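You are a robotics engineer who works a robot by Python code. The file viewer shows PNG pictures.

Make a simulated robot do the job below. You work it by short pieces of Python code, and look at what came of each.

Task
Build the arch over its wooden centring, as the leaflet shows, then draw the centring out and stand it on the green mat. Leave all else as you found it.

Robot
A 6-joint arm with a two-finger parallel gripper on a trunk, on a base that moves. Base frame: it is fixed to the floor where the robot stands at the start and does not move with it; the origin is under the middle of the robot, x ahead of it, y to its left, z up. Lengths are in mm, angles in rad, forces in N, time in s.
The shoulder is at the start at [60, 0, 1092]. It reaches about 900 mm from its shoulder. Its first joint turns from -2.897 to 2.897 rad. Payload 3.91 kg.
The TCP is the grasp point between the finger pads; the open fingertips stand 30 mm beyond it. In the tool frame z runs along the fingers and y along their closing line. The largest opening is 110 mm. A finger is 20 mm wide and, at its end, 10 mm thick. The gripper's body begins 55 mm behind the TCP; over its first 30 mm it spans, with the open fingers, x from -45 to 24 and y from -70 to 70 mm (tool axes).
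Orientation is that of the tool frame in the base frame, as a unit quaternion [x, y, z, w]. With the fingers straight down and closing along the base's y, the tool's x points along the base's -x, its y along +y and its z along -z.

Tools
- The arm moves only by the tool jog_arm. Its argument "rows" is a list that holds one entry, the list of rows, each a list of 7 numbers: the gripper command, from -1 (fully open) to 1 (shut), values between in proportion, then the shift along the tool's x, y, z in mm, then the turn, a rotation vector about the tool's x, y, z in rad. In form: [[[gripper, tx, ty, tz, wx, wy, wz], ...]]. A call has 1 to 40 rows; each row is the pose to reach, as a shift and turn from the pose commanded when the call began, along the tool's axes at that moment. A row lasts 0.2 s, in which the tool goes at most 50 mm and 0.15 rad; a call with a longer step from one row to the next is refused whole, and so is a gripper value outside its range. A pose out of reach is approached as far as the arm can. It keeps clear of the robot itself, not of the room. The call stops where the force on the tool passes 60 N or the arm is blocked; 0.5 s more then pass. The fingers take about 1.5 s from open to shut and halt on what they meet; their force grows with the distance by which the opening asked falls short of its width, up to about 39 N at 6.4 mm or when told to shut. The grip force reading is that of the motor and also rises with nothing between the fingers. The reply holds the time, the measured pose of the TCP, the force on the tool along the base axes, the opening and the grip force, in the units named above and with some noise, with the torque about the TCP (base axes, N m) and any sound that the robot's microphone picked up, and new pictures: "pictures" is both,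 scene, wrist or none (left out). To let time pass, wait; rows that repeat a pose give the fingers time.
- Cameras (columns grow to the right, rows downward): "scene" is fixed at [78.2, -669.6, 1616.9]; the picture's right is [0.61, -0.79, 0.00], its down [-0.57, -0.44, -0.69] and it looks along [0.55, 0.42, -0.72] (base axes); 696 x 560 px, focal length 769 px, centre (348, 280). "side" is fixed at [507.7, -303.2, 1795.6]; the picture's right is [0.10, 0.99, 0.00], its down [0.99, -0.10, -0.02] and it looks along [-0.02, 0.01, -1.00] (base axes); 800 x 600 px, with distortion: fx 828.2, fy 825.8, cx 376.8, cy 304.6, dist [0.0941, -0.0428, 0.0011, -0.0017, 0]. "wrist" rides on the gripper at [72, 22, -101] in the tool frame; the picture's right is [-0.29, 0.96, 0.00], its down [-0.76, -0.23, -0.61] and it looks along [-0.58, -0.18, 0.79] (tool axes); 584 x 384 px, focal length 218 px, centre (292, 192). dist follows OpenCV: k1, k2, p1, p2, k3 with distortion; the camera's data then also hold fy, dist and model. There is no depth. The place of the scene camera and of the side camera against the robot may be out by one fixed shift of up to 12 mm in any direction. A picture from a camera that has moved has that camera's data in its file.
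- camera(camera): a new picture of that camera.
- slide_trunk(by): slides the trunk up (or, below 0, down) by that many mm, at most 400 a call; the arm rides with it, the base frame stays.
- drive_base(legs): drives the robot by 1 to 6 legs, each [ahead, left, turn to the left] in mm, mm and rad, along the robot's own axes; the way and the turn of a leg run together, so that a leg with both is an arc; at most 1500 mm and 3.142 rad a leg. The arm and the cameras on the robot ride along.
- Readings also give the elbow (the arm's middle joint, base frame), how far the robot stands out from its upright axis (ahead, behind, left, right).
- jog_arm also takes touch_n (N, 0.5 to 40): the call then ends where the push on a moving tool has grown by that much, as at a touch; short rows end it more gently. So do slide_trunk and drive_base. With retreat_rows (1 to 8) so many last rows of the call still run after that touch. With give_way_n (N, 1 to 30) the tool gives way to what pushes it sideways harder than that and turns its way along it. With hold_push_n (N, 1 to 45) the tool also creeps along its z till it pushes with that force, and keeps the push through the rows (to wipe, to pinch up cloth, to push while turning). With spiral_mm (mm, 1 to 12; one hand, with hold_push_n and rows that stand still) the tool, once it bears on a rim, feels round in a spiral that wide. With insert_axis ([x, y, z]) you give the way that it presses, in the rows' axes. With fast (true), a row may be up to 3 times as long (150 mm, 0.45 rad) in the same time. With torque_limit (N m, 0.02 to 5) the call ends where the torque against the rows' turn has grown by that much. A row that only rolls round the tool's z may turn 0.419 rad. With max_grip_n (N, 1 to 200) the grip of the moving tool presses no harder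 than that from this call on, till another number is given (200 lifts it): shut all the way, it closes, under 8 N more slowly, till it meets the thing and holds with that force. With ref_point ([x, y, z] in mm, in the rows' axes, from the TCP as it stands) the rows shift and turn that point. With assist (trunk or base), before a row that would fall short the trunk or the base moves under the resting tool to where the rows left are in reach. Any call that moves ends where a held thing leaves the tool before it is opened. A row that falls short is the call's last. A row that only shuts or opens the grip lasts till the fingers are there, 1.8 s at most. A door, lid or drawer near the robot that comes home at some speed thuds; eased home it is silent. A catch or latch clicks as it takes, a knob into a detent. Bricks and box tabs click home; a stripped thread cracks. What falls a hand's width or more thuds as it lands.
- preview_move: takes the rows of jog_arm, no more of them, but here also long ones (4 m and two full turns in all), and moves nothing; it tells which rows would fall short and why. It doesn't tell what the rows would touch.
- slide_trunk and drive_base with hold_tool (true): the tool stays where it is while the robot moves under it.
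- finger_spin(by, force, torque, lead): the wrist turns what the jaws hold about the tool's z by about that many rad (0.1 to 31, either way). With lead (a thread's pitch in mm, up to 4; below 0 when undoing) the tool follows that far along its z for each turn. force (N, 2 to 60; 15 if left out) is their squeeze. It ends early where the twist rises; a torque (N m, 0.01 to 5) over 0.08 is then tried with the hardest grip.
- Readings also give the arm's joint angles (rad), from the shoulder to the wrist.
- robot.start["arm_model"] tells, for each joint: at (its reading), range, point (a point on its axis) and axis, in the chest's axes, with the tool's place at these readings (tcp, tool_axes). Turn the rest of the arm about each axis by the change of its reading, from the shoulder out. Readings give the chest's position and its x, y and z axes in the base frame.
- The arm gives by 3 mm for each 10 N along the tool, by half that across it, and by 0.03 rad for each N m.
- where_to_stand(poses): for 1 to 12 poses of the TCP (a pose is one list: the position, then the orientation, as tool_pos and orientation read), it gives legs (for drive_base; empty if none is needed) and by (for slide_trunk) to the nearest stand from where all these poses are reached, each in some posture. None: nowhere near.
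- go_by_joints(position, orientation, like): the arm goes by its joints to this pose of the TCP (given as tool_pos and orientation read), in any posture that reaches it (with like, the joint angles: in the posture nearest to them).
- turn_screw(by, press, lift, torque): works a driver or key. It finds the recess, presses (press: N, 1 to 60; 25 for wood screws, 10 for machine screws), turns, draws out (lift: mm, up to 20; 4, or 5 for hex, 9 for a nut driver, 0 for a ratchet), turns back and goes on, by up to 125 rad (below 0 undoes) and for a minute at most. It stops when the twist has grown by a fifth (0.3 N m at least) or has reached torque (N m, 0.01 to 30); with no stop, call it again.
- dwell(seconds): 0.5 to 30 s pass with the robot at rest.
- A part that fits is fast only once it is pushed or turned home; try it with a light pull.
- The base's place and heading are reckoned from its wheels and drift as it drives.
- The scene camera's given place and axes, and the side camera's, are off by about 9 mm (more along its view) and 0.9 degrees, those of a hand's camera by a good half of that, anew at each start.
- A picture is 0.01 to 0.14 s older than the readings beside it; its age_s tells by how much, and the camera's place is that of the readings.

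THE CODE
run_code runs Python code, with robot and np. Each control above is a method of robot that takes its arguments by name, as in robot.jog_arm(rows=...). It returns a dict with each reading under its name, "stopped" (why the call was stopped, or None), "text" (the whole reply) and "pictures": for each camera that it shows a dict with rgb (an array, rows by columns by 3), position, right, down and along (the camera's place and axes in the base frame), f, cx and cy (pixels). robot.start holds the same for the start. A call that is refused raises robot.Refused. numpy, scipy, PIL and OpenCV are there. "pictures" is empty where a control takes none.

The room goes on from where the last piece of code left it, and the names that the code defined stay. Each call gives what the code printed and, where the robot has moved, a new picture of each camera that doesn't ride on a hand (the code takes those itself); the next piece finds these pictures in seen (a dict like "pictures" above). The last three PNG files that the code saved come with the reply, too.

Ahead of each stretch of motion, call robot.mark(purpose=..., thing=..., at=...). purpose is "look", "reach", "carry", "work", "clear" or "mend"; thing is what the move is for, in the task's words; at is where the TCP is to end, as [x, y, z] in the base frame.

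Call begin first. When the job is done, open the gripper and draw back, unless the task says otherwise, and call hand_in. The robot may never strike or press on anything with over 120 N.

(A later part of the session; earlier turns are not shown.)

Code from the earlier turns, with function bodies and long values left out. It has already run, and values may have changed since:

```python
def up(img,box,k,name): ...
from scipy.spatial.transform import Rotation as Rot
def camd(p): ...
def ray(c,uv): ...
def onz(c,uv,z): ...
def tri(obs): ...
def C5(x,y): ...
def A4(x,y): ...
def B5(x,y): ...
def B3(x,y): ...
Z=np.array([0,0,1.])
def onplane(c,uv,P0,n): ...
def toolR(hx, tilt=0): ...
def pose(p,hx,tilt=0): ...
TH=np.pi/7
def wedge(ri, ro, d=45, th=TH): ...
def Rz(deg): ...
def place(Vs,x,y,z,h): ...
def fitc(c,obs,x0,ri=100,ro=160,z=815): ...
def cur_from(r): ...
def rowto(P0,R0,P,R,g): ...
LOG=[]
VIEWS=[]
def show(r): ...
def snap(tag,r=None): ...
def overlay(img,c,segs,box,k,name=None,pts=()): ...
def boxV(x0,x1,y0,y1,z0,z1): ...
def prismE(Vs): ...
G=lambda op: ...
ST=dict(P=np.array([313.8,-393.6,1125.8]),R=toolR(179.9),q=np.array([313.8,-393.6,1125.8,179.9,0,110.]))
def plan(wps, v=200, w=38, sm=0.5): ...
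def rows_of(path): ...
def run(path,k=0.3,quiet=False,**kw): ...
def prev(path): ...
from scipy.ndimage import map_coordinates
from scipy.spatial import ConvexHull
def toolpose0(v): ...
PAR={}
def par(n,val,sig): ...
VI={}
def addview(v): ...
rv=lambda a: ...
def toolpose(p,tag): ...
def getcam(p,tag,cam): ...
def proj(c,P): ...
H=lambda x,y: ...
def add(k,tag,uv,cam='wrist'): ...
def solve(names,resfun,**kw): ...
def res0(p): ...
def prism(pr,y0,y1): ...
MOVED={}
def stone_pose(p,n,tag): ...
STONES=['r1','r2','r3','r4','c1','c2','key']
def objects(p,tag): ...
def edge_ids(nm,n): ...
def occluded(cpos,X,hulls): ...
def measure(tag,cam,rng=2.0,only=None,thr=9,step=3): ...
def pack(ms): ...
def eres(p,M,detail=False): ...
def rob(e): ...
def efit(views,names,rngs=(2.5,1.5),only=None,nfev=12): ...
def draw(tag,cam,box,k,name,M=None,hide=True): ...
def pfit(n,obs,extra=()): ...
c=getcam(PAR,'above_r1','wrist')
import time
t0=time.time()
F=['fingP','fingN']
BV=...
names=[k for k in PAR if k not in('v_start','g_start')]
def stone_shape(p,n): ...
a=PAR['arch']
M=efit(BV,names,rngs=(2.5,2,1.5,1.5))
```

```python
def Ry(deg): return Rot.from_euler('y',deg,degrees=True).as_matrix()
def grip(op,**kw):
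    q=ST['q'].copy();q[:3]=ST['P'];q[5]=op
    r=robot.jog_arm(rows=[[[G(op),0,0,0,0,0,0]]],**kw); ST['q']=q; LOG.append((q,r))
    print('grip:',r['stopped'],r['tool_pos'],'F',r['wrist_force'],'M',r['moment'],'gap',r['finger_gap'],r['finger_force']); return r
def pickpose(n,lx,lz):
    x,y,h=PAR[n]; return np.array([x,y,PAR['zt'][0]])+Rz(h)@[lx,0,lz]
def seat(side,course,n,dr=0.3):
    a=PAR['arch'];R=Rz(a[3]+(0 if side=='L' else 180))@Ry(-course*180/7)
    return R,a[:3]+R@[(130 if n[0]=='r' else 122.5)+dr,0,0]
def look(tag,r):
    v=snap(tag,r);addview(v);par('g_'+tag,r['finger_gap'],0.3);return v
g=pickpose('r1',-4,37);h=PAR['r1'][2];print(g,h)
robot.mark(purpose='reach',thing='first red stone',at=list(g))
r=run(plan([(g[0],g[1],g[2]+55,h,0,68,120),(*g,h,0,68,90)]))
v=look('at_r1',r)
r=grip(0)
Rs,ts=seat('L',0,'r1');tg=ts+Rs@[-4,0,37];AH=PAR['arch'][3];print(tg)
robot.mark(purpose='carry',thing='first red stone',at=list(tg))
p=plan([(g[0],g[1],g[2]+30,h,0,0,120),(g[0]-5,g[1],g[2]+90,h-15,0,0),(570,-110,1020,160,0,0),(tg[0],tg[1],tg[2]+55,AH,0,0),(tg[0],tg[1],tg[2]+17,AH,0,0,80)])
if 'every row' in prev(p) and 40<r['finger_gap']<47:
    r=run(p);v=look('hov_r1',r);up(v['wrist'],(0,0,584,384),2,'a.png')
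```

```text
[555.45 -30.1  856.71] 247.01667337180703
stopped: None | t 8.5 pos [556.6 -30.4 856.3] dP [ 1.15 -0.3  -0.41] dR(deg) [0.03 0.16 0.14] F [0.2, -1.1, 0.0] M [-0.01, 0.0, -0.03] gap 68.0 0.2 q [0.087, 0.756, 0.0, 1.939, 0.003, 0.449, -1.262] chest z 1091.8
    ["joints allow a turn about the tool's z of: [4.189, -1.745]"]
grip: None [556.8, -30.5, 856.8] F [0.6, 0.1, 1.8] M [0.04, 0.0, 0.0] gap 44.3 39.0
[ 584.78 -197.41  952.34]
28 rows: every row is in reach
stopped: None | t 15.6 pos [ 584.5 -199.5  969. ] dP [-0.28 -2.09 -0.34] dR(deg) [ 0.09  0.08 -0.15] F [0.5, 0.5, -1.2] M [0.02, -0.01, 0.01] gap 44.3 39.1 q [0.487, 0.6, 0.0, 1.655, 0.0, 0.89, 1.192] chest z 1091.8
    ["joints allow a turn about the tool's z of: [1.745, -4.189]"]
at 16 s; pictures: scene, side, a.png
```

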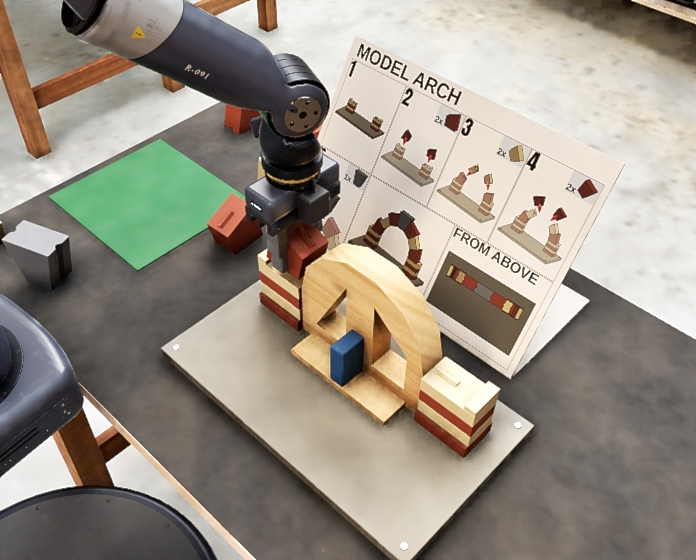

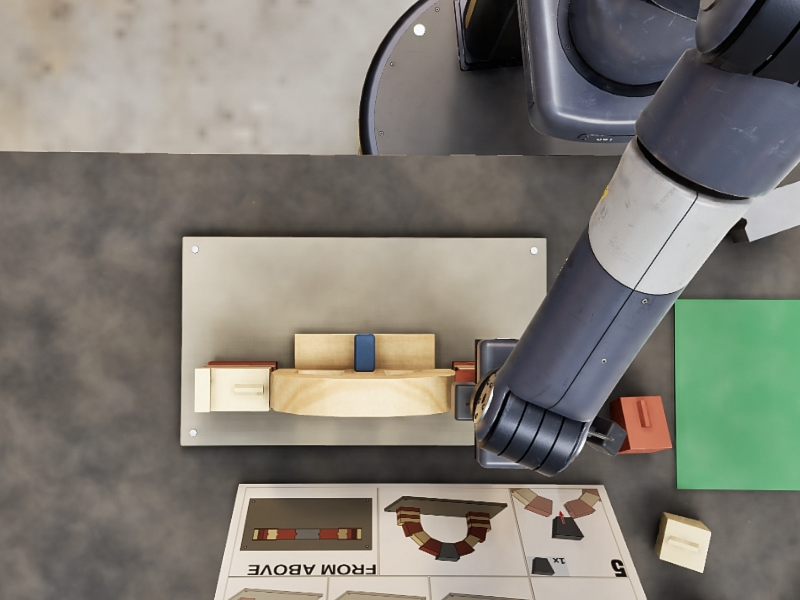

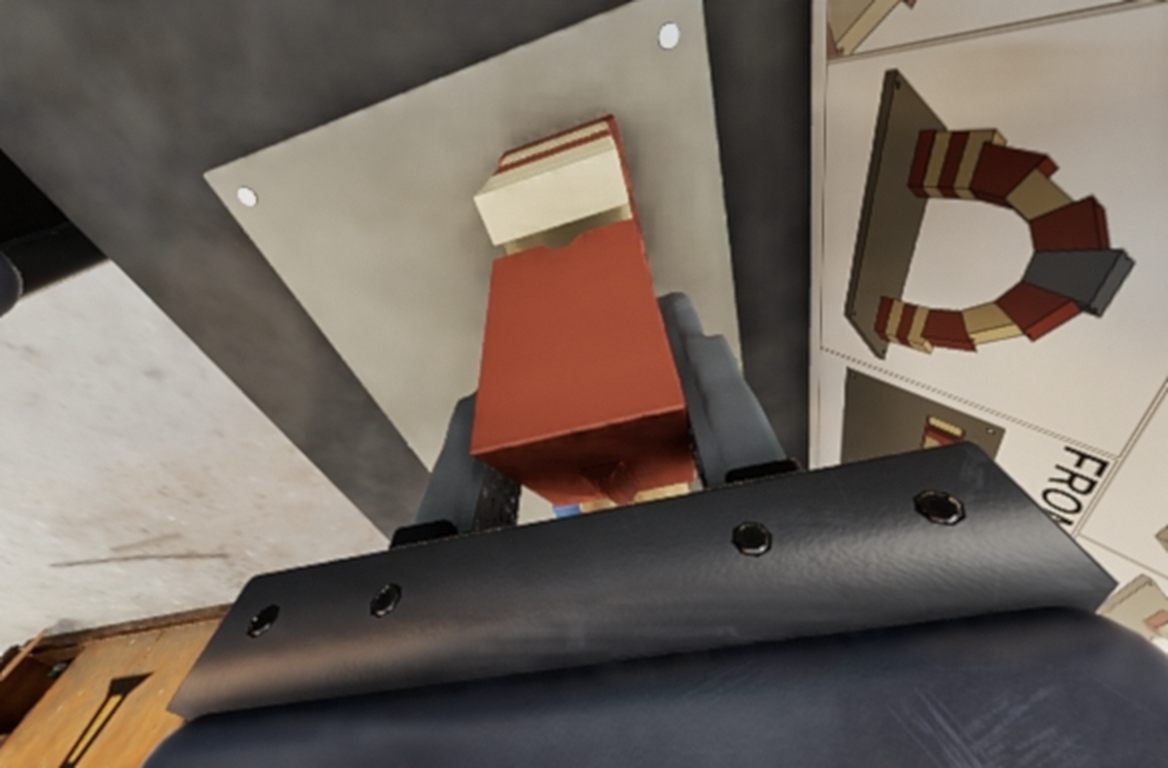

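```python
def idx(tag): return [v['tag'] for v in VIEWS].index(tag)
def hold(n,tag_at,tag_from):
    Rs,ts=stone_pose(PAR,n,tag_at);P,R=toolpose(PAR,tag_at);Rr=R.T@Rs;tr=R.T@(ts-P);tr[1]=0
    y=Rr[:,1];e=np.array([0,np.sign(y[1]),0]);Rr=Rot.from_rotvec(np.cross(y,e)).as_matrix()@Rr
    par('h_'+n,np.zeros(6),[1.5,.3,1.5,.3,1.5,.3])
    def fn(p,tag):
        P,R=toolpose(p,tag);d=p['h_'+n]; return R@rv(d[3:])@Rr,P+R@(rv(d[3:])@tr+d[:3])
    MOVED.setdefault(n,[]).append((idx(tag_from),fn))
def report(n,tag,Rs,ts):
    R,t=stone_pose(PAR,n,tag); d=Rs.T@(t-ts); a=np.degrees(Rot.from_matrix(Rs.T@R).as_rotvec())
    print(n,'offset from seat (radial, depth, normal)',d,'rot',a); return d,a
hold('r1','at_r1','hov_r1')
BV+=[('at_r1','wrist'),('at_r1','scene',F),('hov_r1','wrist'),('hov_r1','scene',F+['r1'])]
def allnames(): return [k for k in PAR if k not in('v_start','g_start')]
M=efit(BV,allnames(),rngs=(3,2,1.5))
report('r1','hov_r1',*seat('L',0,'r1')); print(toolpose(PAR,'hov_r1')[0],ST['P'])
draw('hov_r1','wrist',(80,0,450,280),4,'a.png',M);draw('hov_r1','scene',(230,170,370,340),7,'b.png',M);
```

```text
n 3091 median |e| px 0.153
  scene [-13.55   2.71  -0.32  -0.46  -0.5   -0.1 ] +- [0.84 0.75 0.86 0.03 0.04 0.06]
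  side [-4.95 -9.33 -5.46  0.38  0.24 -0.14] +- [0.84 0.74 0.91 0.04 0.05 0.06]
  mount [ 1.31 -2.79  7.18 -0.38  0.45  0.11] +- [0.13 0.12 0.22 0.03 0.05 0.06]
  v_drove [ 0.22  0.74 -0.08 -0.06  0.08  0.07] +- [0.4  0.38 0.33 0.04 0.05 0.04]
  v_mid1 [-0.26  0.32  0.05 -0.06  0.09  0.04] +- [0.27 0.26 0.26 0.04 0.05 0.04]
  v_above_r1 [-0.12 -0.73 -0.46 -0.02  0.06 -0.01] +- [0.29 0.28 0.25 0.05 0.05 0.04]
  zt [819.39] +- [0.43]
  arch [ 571.18 -322.9   915.18   83.83] +- [0.3  0.3  0.36 0.06]
  plate [209.43 -69.71 169.45 834.45] +- [0.23 0.18 0.22 0.41]
  pier [100.33 175.73 160.22  22.5    7.72] +- [0.14 0.2  0.19 0.05 0.13]
  cent [0.   0.01 0.05] +- [0.07 0.11 0.05]
  cdim [100.44  99.72 100.11  99.82  17.86  -1.07] +- [0.16 0.23 0.29 0.39 0.04 0.37]
  foot [ 79.81  57.91 844.67] +- [0.13 0.19 0.45]
  red [ 98.64 157.99  44.77  25.57] +- [0.73 0.71 0.08 0.12]
  cream [ 97.87 142.7   44.84  25.92] +- [1.54 1.51 0.17 0.37]
  keyd [21.78 39.53 75.4  44.56] +- [0.27 0.15 0.26 0.11]
  mat [633.3  153.73 109.56 119.98] +- [0.49 0.54 0.18 0.3 ]
  r1 [553.88 -33.68 246.97] +- [0.3  0.3  0.12]
  r2 [654.   -21.4   -3.13] +- [0.37 0.33 0.16]
  r3 [882.73 177.64 168.47] +- [0.74 0.69 0.43]
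  r4 [891.03  14.31 288.99] +- [0.71 0.56 0.41]
  c1 [782.35  17.13  70.52] +- [0.5  0.45 0.25]
  c2 [415.88 273.86  82.27] +- [0.58 0.87 0.66]
  key [426.86 137.69 102.95] +- [0.41 0.48 0.12]
  v_at_r1 [-0.47 -0.74  0.57  0.11  0.   -0.03] +- [0.29 0.28 0.3  0.06 0.06 0.05]
  v_hov_r1 [ 0.66  0.43 -0.08 -0.04 -0.   -0.04] +- [0.29 0.28 0.29 0.06 0.06 0.06]
  h_r1 [-1.07  0.26  1.01 -0.26  0.42  0.06] +- [0.16 0.08 0.29 0.14 0.15 0.14]
r1 offset from seat (radial, depth, normal) [-1.38 -0.22 16.34] rot [-0.16 -0.44 -0.28]
[ 584.52 -198.11  969.04] [ 584.69 -198.03  969.24]
at 16 s; pictures: a.png, b.png
```

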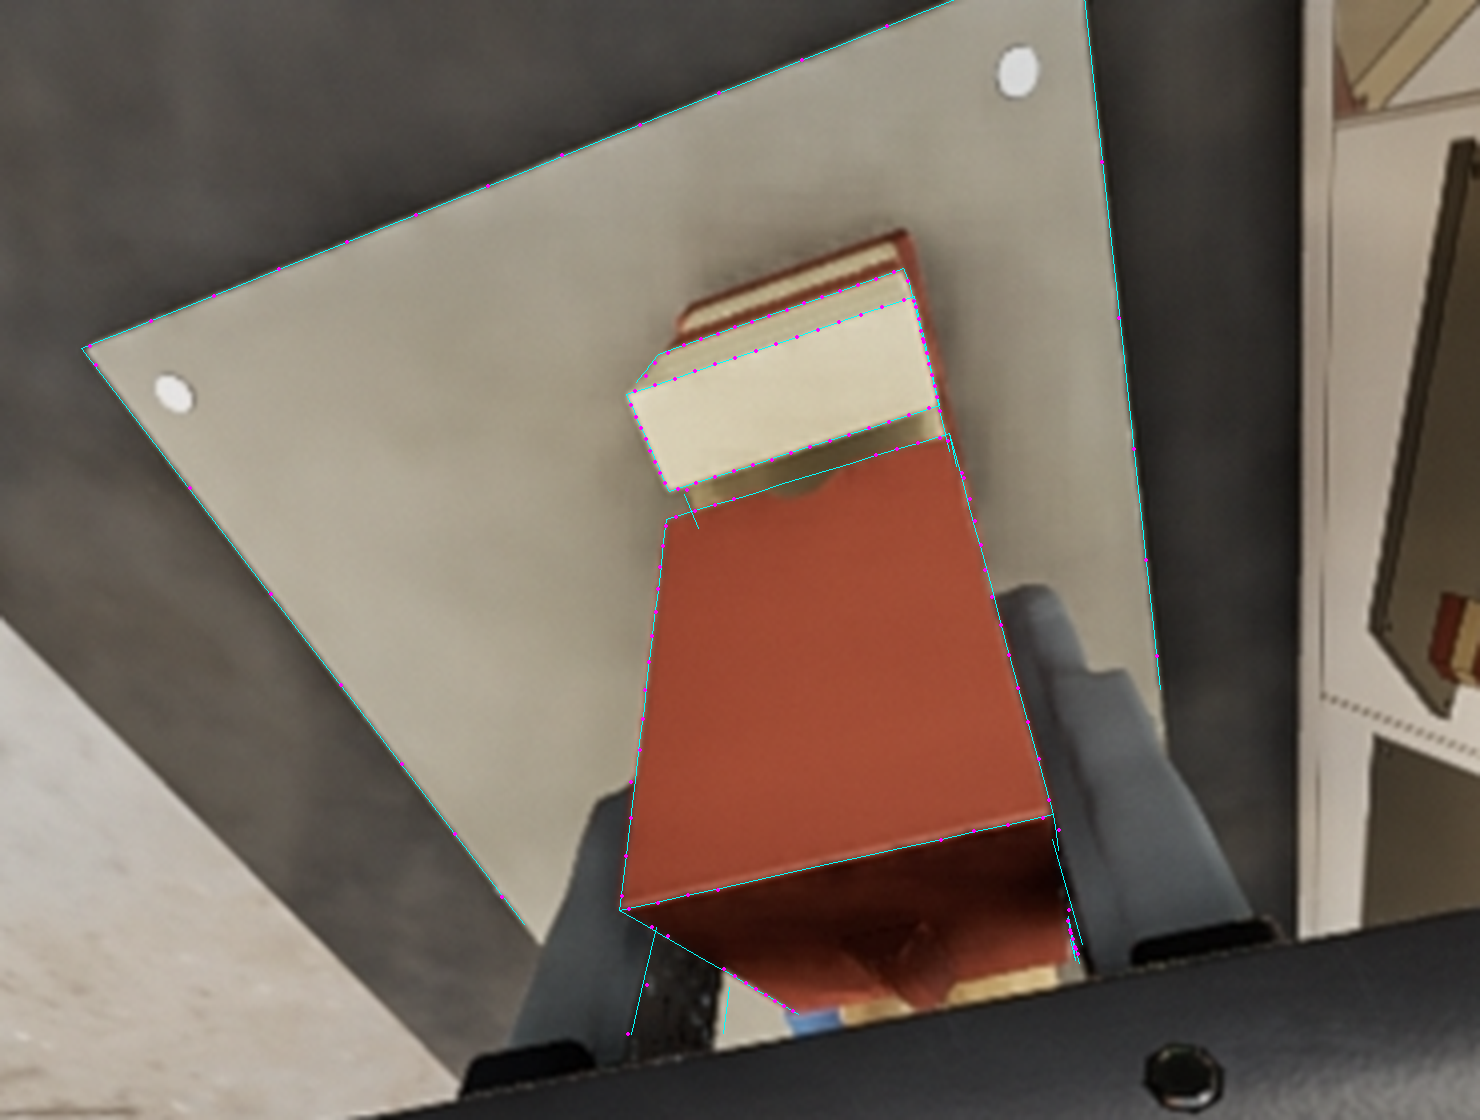

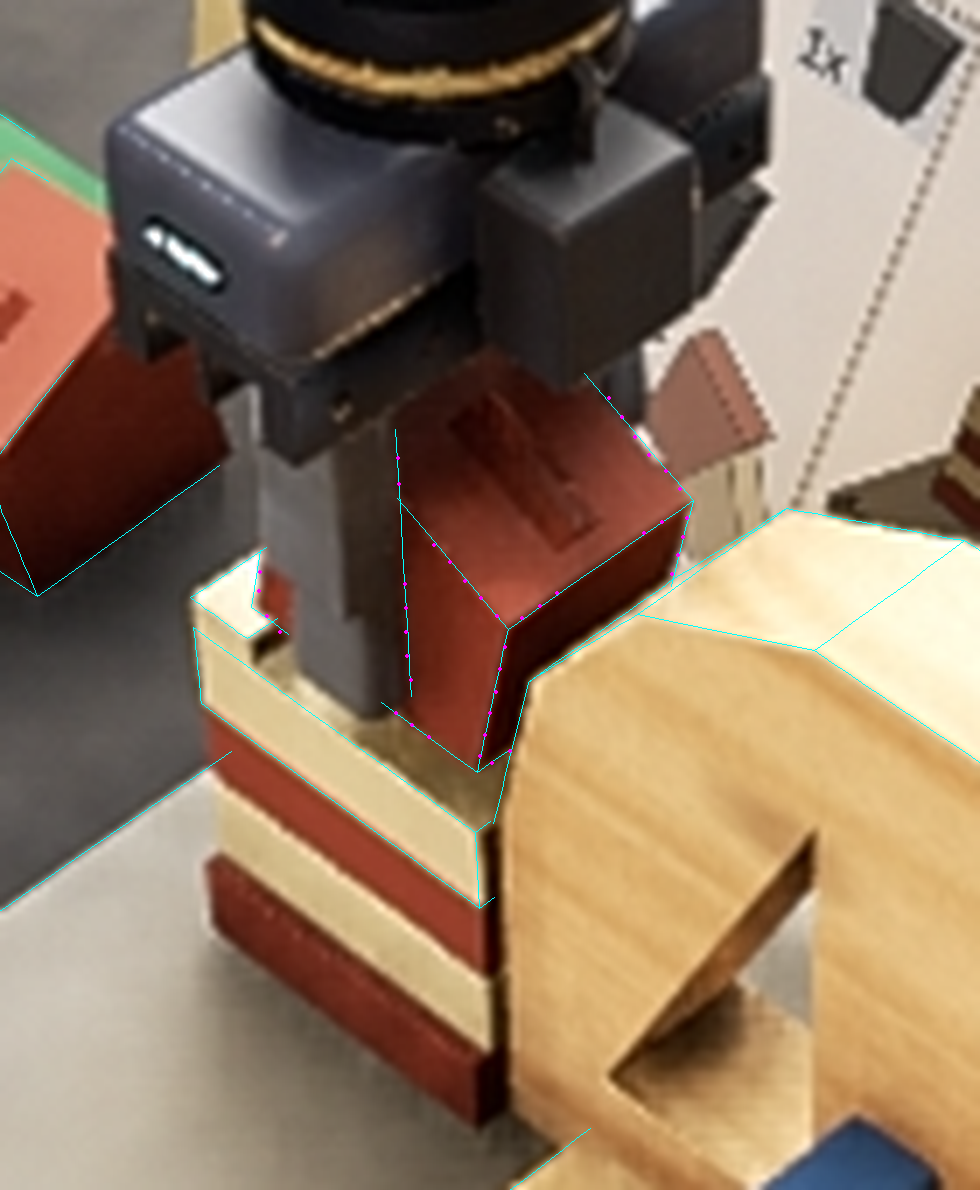

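```python
Rs,ts=seat('L',0,'r1');P=ST['P'].copy()
a1=P+Rs@[0.3,0.2,-10.5];a2=P+Rs@[1.1,0.2,-17.3]
p=plan([(*a1,AH+.2,0,0,22),(*a2,AH+.2,0,0,12)],sm=0.2)
r=run(p,k=0,touch_n=8);v=look('set_r1',r)
M=efit([('set_r1','wrist'),('set_r1','scene',F+['r1'])],['v_set_r1'],rngs=(3,2,1.5))
report('r1','set_r1',Rs,ts)
draw('set_r1','wrist',(80,0,450,280),3,'a.png',M);up(v['scene'],(230,190,370,340),7,'b.png')
```

```text
stopped: None | t 17.9 pos [ 584.8 -196.1  952.2] dP [0.19 0.82 0.26] dR(deg) [-0.15  0.17 -0.18] F [-1.3, -2.1, 1.1] M [-0.01, 0.0, 0.03] gap 44.3 38.6 q [0.482, 0.632, 0.0, 1.665, -0.002, 0.845, 1.197] chest z 1091.8
    ["joints allow a turn about the tool's z of: [1.745, -4.189]"]
n 182 median |e| px 0.125
  v_set_r1 [ 0.    0.08  0.29  0.08 -0.01 -0.06] +- [0.07 0.07 0.17 0.05 0.05 0.05]
r1 offset from seat (radial, depth, normal) [-0.2  -0.81  0.14] rot [-0.16 -0.33 -0.22]
at 18 s; pictures: scene, side, a.png, b.png
```

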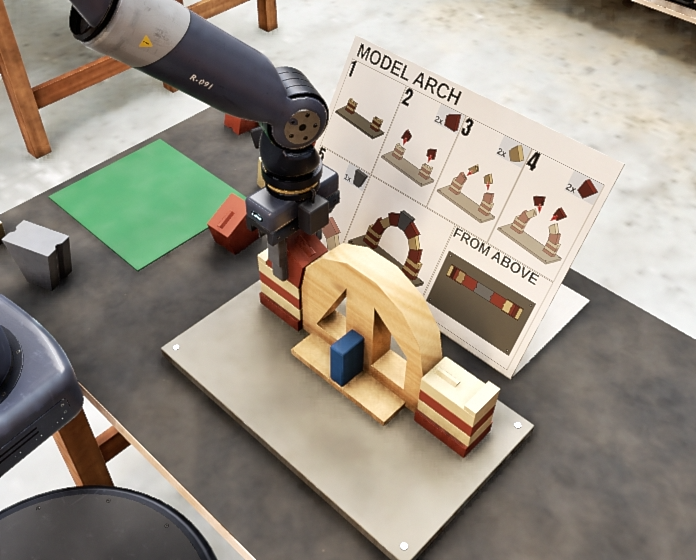

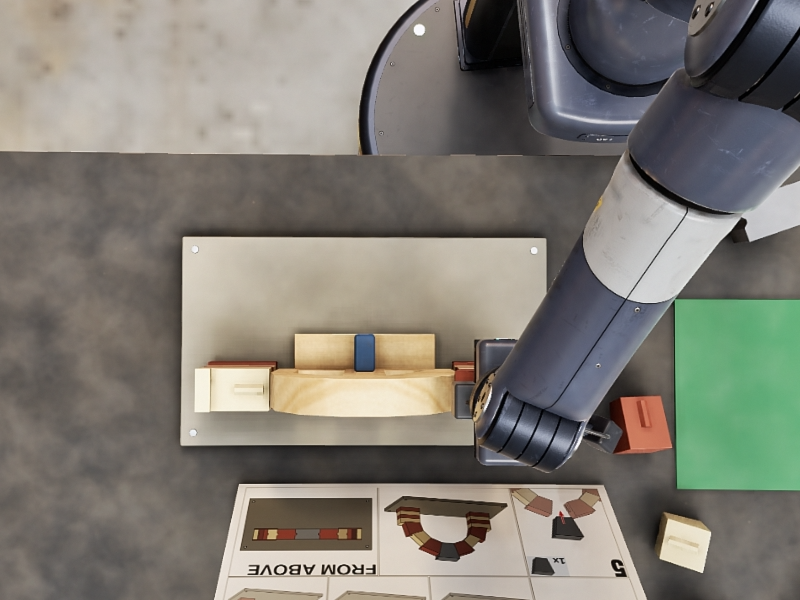

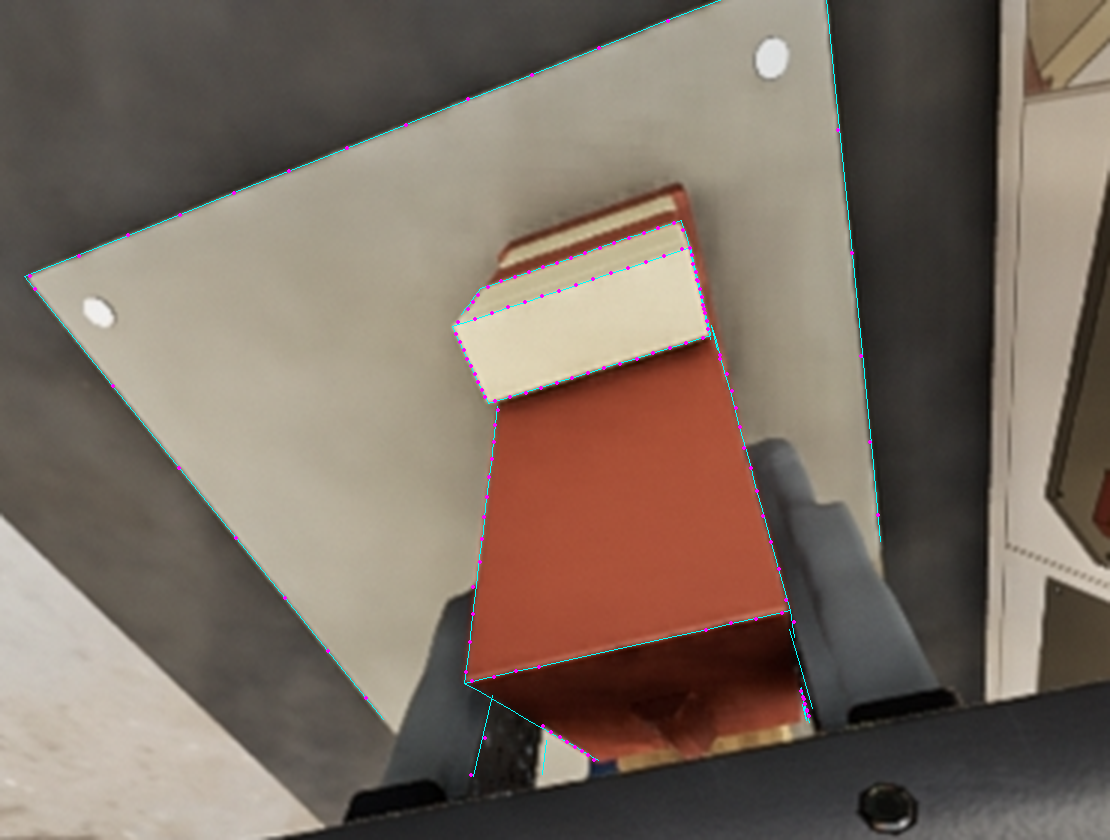

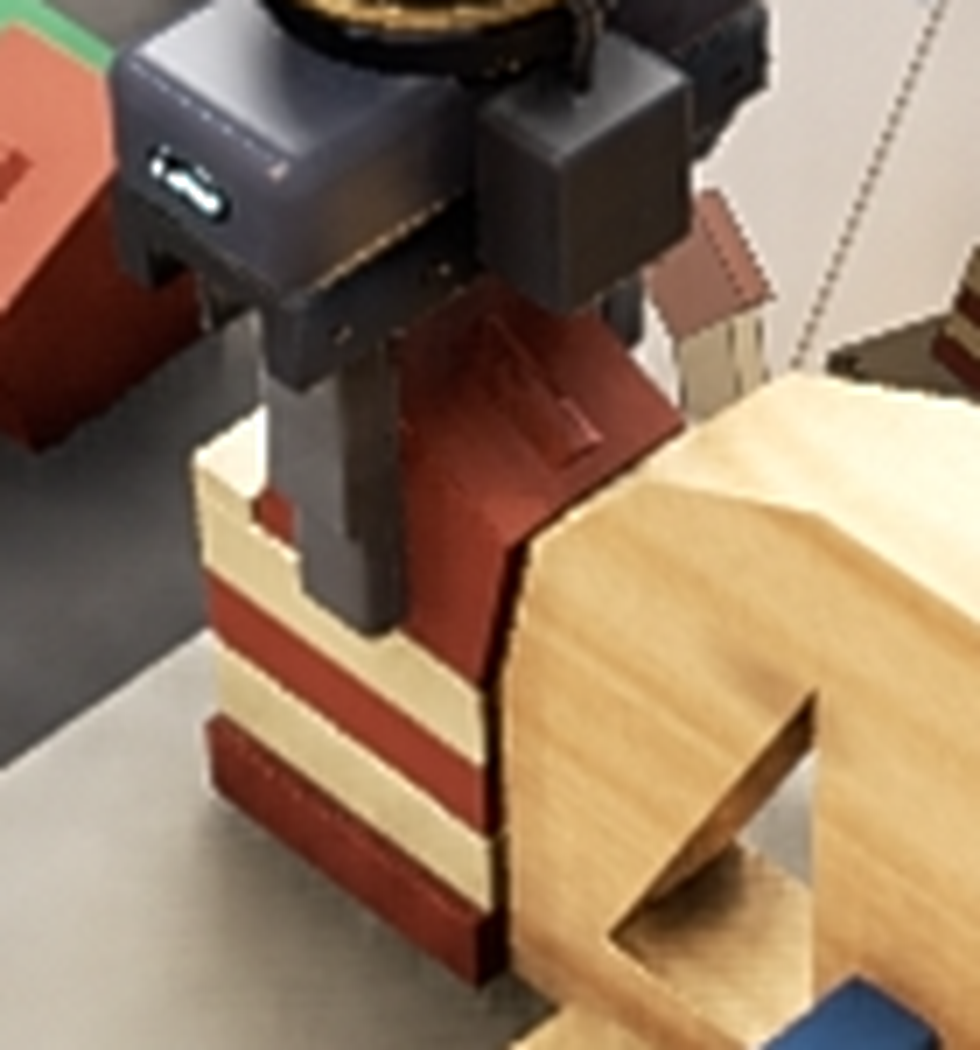

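```python
def placed(n,side,course,tag_from):
    par('s_'+n,np.zeros(6),[2,2,1,1,1,1.5])
    def fn(p,tag):
        a=p['arch'];d=p['s_'+n]
        if n=='key': R=Rz(a[3]);t=a[:3]+[0,0,97.5]
        else:
            R=Rz(a[3]+(0 if side=='L' else 180))@Ry(-course*180/7);t=a[:3]+R@[(130 if n[0]=='r' else 122.5),0,0]
        return R@rv(d[3:]),t+R@d[:3]
    MOVED.setdefault(n,[]).append((idx(tag_from),fn))
P=ST['P'].copy()
robot.mark(purpose='clear',thing='first red stone',at=[P[0],P[1],P[2]+75])
r=grip(66)
g=pickpose('r4',-4,37);h=PAR['r4'][2]-180
p=plan([(P[0],P[1],P[2]+95,AH,0,66,140),(690,10,1020,98,0,68),(820,35,975,h,0,68),(g[0]-2,g[1],g[2]+80,h,0,68,140)])
if 'every row' in prev(p):
    robot.mark(purpose='reach',thing='second red stone',at=list(g))
    r=run(p);v=look('above_r4',r);placed('r1','L',0,'above_r4')
    BV+=[('above_r4','wrist'),('above_r4','scene',F+['r1']),('above_r4','side',['r1'])]
    M=efit(BV[-3:]+[('start','scene',['r4'])],['v_above_r4','r4','s_r1'],rngs=(3,2,1.5))
    draw('above_r4','wrist',(0,0,584,300),3,'a.png',M)
```

```text
grip: None [584.9, -197.4, 952.9] F [-0.2, -0.2, -1.8] M [0.02, -0.02, 0.02] gap 66.4 0.0
19 rows: every row is in reach
stopped: None | t 23.0 pos [886.7  19.7 933.9] dP [-1.02  1.61 -2.49] dR(deg) [0.16 0.03 0.13] F [0.2, -0.1, 0.5] M [0.03, 0.0, 0.02] gap 66.4 0.1 q [-0.03, 1.321, 0.0, 0.37, 0.003, 1.45, 1.265] chest z 1092.1
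    ["joints allow a turn about the tool's z of: [1.745, -4.189]"]
n 514 median |e| px 0.181
  v_above_r4 [ 0.74 -0.78  0.21 -0.1   0.03  0.05] +- [0.1  0.12 0.18 0.04 0.04 0.02]
  r4 [890.9   14.74 289.13] +- [0.12 0.12 0.2 ]
  s_r1 [-0.21 -0.43  0.23 -0.06  0.1  -0.23] +- [0.26 0.13 0.13 0.15 0.26 0.2 ]
at 23 s; pictures: scene, side, a.png
```

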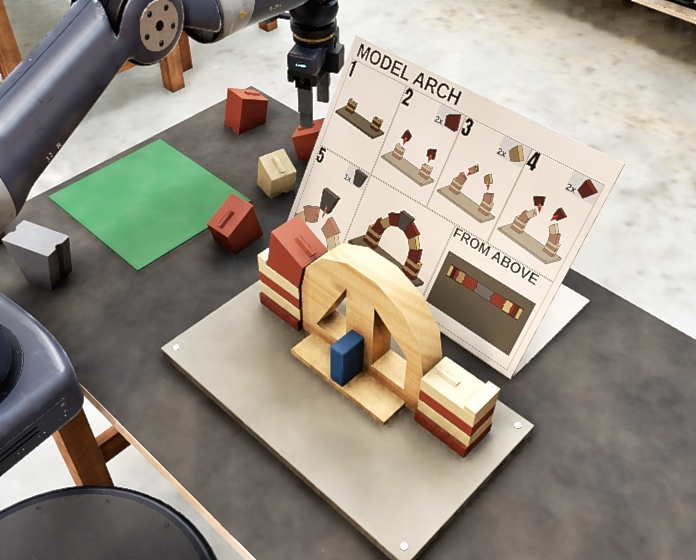

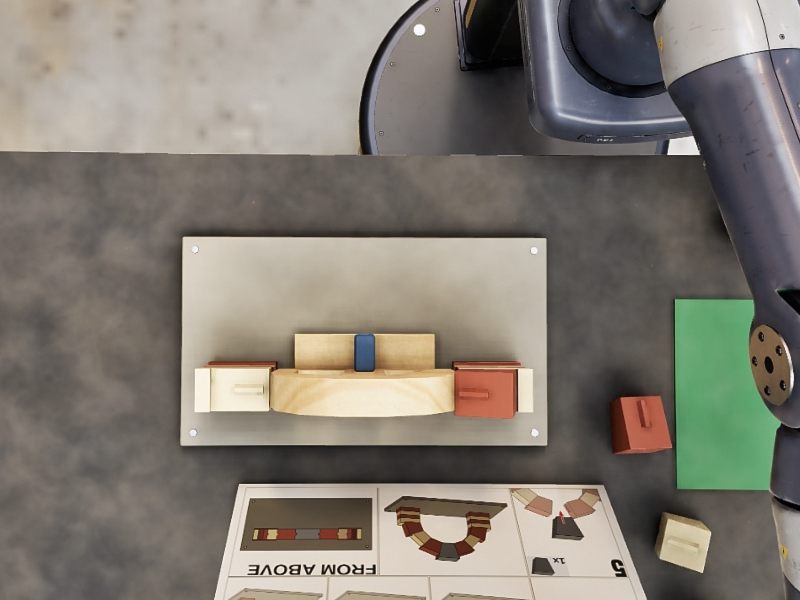

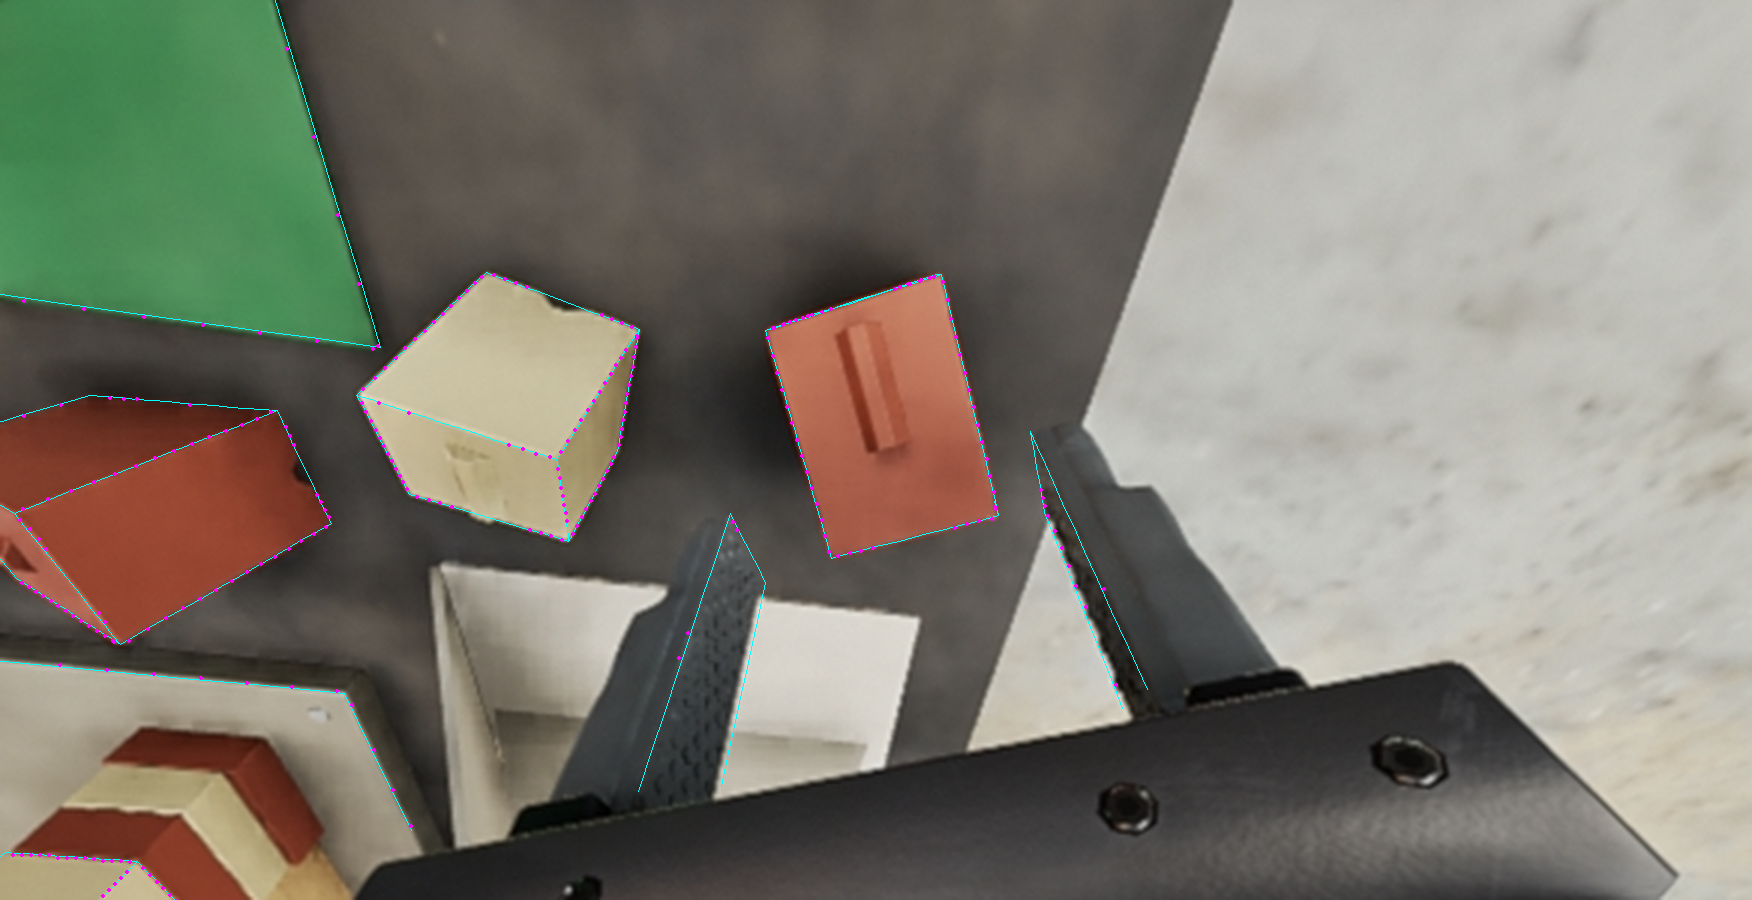

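```python
def sync(tag):
    P,R=toolpose(PAR,tag); print('sync',P-ST['P'],np.degrees(Rot.from_matrix(R@ST['R'].T).as_rotvec())); ST['P']=P.copy();ST['R']=R.copy()
sync('above_r4')
g=pickpose('r4',-4,37);h=PAR['r4'][2]-180
robot.mark(purpose='reach',thing='second red stone',at=list(g))
r=run(plan([(g[0],g[1],g[2]+55,h,0,66,110),(*g,h,0,66,90)]));v=look('at_r4',r)
assert not r['stopped']
r=grip(0)
Rs,ts=seat('R',0,'r4',dr=-0.7);tg=ts+Rs@[-4,0,37];AH=PAR['arch'][3];print(tg)
robot.mark(purpose='carry',thing='second red stone',at=list(tg))
p=plan([(g[0]-3,g[1]+3,g[2]+100,h,0,0,140),(680,15,1030,100,0,0),(600,-170,1085,92,0,0),(tg[0],tg[1],1085,AH,0,0),(tg[0],tg[1],tg[2]+50,AH,0,0,150),(tg[0],tg[1],tg[2]+18,AH,0,0,80)])
if 'every row' in prev(p) and 40<r['finger_gap']<47:
    r=run(p);v=look('hov_r4',r)
    M=efit([('at_r4','wrist')],['v_at_r4'],rngs=(3,2,1.5))
    hold('r4','at_r4','hov_r4')
    NV=[('hov_r4','wrist'),('hov_r4','scene',F+['r4'])];BV+=[('at_r4','wrist')]+NV
    M=efit(NV,['v_hov_r4','h_r4'],rngs=(3,2,1.5))
    report('r4','hov_r4',*seat('R',0,'r4',0))
    draw('hov_r4','wrist',(80,0,500,300),3,'a.png',M);draw('hov_r4','scene',(390,290,530,460),7,'b.png',M)
```

```text
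sync [ 0.35  0.4  -0.55] [0.05 0.06 0.09]
stopped: None | t 24.7 pos [889.3  17.3 857.9] dP [-0.29 -1.21  1.51] dR(deg) [-0.39 -0.15 -0.17] F [-0.4, 0.6, -0.5] M [0.01, 0.01, 0.03] gap 66.4 0.1 q [-0.03, 1.431, 0.0, 0.379, -0.003, 1.326, 1.267] chest z 1092.1
    ["joints allow a turn about the tool's z of: [1.745, -4.189]"]
grip: None [889.5, 17.1, 858.1] F [-1.0, 0.5, 2.7] M [0.02, -0.04, 0.02] gap 44.5 38.6
[ 557.7  -447.47  952.18]
29 rows: every row is in reach
stopped: None | t 32.2 pos [ 555.2 -446.6  970.9] dP [-2.5   0.87  0.72] dR(deg) [0.09 0.08 0.17] F [0.0, -0.2, -0.8] M [-0.01, 0.02, -0.01] gap 44.5 39.0 q [0.913, 0.908, 0.0, 1.082, 0.002, 1.152, 0.761] chest z 1092.7
    ["joints allow a turn about the tool's z of: [2.094, -3.665]"]
n 170 median |e| px 0.242
  v_at_r4 [ 0.57 -0.79 -0.01 -0.02 -0.07  0.06] +- [0.05 0.07 0.12 0.06 0.05 0.03]
n 174 median |e| px 0.183
  v_hov_r4 [-0.67 -0.48  0.53  0.03 -0.06 -0.06] +- [0.06 0.08 0.15 0.06 0.04 0.06]
  h_r4 [ 0.14 -0.08  0.08  0.07 -0.58  0.12] +- [0.09 0.07 0.2  0.19 0.21 0.15]
r4 offset from seat (radial, depth, normal) [-3.06 -3.5  17.13] rot [-0.   -0.03 -0.05]
at 32 s; pictures: scene, side, a.png, b.png
```

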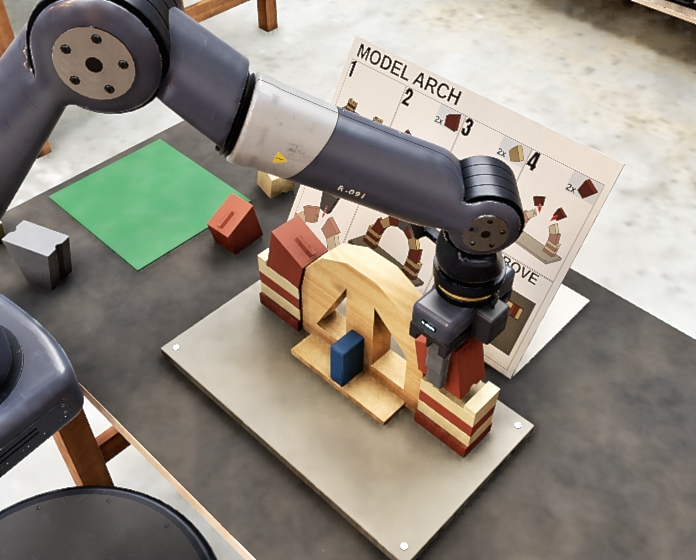

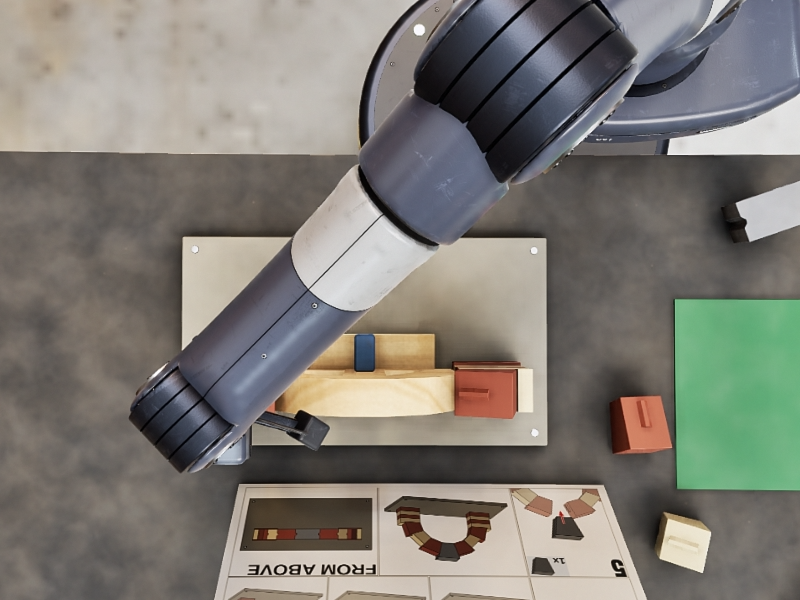

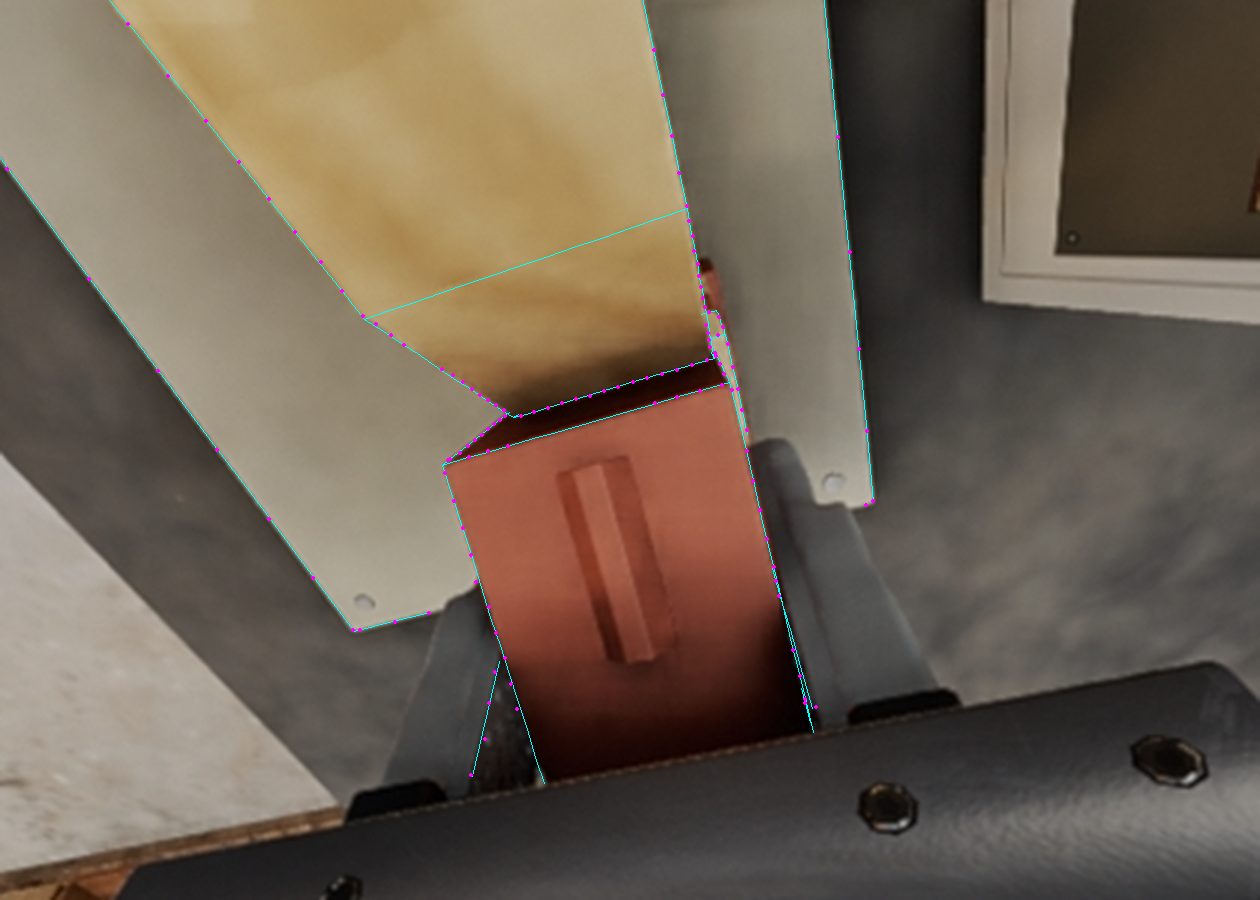

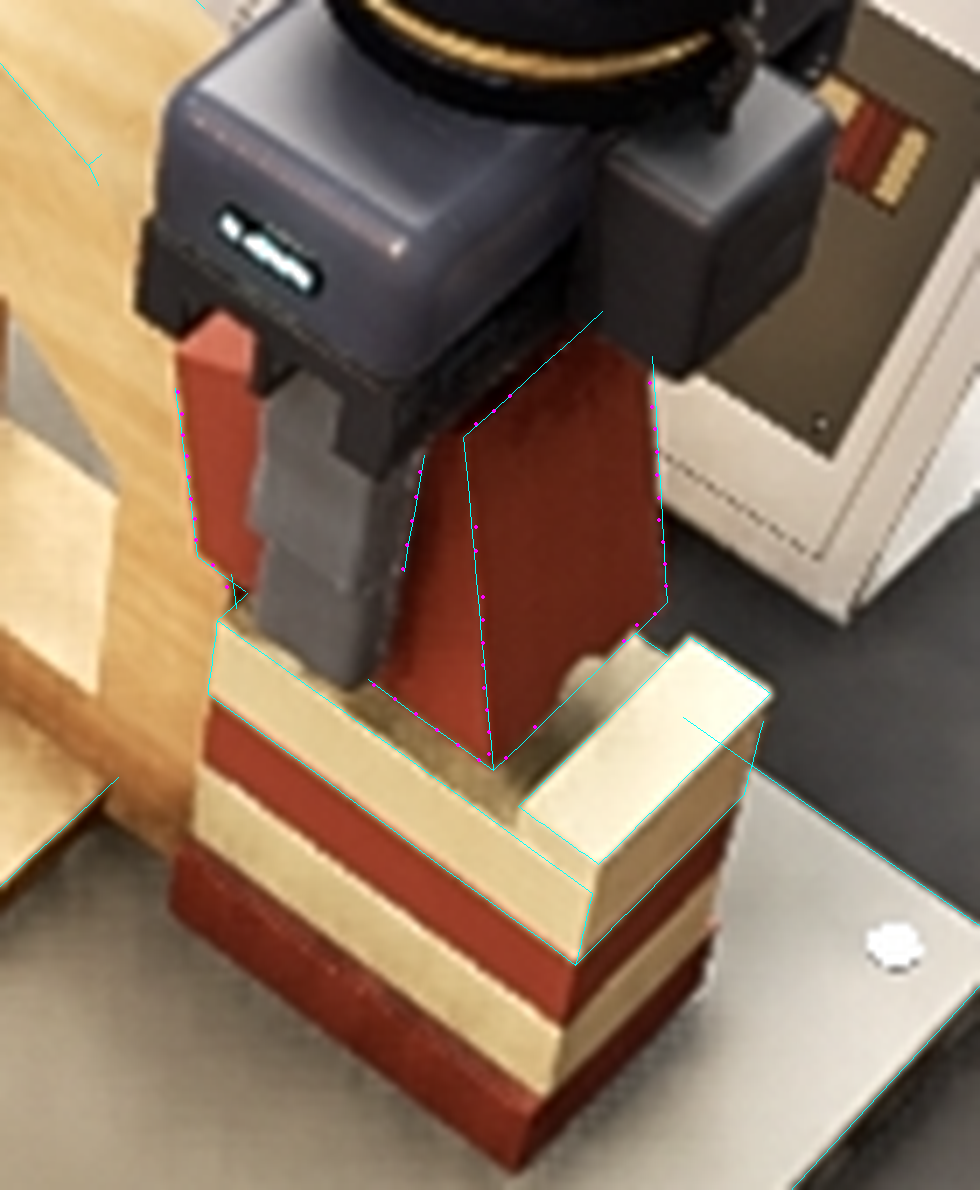

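```python
def run(path,k=0.3,kr=0.1,**kw):
    r=robot.jog_arm(rows=[rows_of(path)],**kw)
    Pm,Rm=cur_from(r); q=np.array(path[-1],float)
    P,R=q[:3].copy(),toolR(q[3],q[4])
    dP=Pm-P; dR=Rot.from_matrix(Rm@R.T).as_rotvec()
    LOG.append((q,r))
    if r['stopped']: ST['P']=Pm; ST['R']=Rot.from_rotvec(dR*(1 if np.linalg.norm(dR)>0.02 else 0)).as_matrix()@R
    else: ST['P']=P+k*dP; ST['R']=Rot.from_rotvec((kr if k else 0)*dR).as_matrix()@R
    ST['q']=q
    print('stopped:',r['stopped'],'| t',r['clock'],'pos',Pm,'dP',dP,'dR(deg)',np.degrees(dR),'F',r['wrist_force'],'M',r['moment'],'gap',r['finger_gap'],r['finger_force'],'q',r['joint angles'],'chest z',r['chest position'][2])
    ex=[l for l in r['text'].split('\n') if l.split(':')[0] not in ('clock','tool_pos','orientation','wrist_force','moment','finger_gap','finger_force','joint angles','elbow','trunk travel left (down, up)','robot x, y, heading','stands out','chest position','chest axes',"joints allow a turn about the tool's z of")]
    if ex: print('   ',ex)
    return r
sync('hov_r4')
def sync(tag):
    P,R=toolpose(PAR,tag); dR=Rot.from_matrix(R@ST['R'].T).as_rotvec(); print('sync',P-ST['P'],np.degrees(dR)); ST['P']=P.copy();ST['R']=Rot.from_rotvec(.2*dR).as_matrix()@ST['R']
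Rs,ts=seat('R',0,'r4',0);P=ST['P'].copy()
a0=P+Rs@[2.0,3.3,-5];a1=P+Rs@[2.3,3.5,-11.5];a2=P+Rs@[3.1,3.5,-18.0]
p=plan([(*a0,AH,0,0,20),(*a1,AH,0,0,20),(*a2,AH,0,0,12)],sm=0.2)
r=run(p,k=0,touch_n=8);v=look('set_r4',r)
M=efit([('set_r4','wrist'),('set_r4','scene',F+['r4'])],['v_set_r4'],rngs=(3,2,1.5))
report('r4','set_r4',Rs,ts)
up(v['scene'],(390,300,530,460),6,'b.png')
```

```text
sync [-2.59  0.62  0.88] [ 0.1  -0.1   0.02]
stopped: None | t 34.0 pos [ 559.9 -450.6  953.9] dP [ 2.39 -0.55  0.62] dR(deg) [ 0.16 -0.01 -0.4 ] F [-1.1, -0.2, 2.9] M [0.03, 0.05, 0.08] gap 44.5 38.6 q [0.911, 0.946, 0.0, 1.065, 0.002, 1.134, 0.77] chest z 1092.8
n 149 median |e| px 0.247
  v_set_r4 [-0.49  0.45  0.88  0.09 -0.    0.01] +- [0.07 0.08 0.15 0.06 0.04 0.06]
r4 offset from seat (radial, depth, normal) [0.14 1.   1.07] rot [-0.08  0.11 -0.47]
at 34 s; pictures: scene, side, b.png
```

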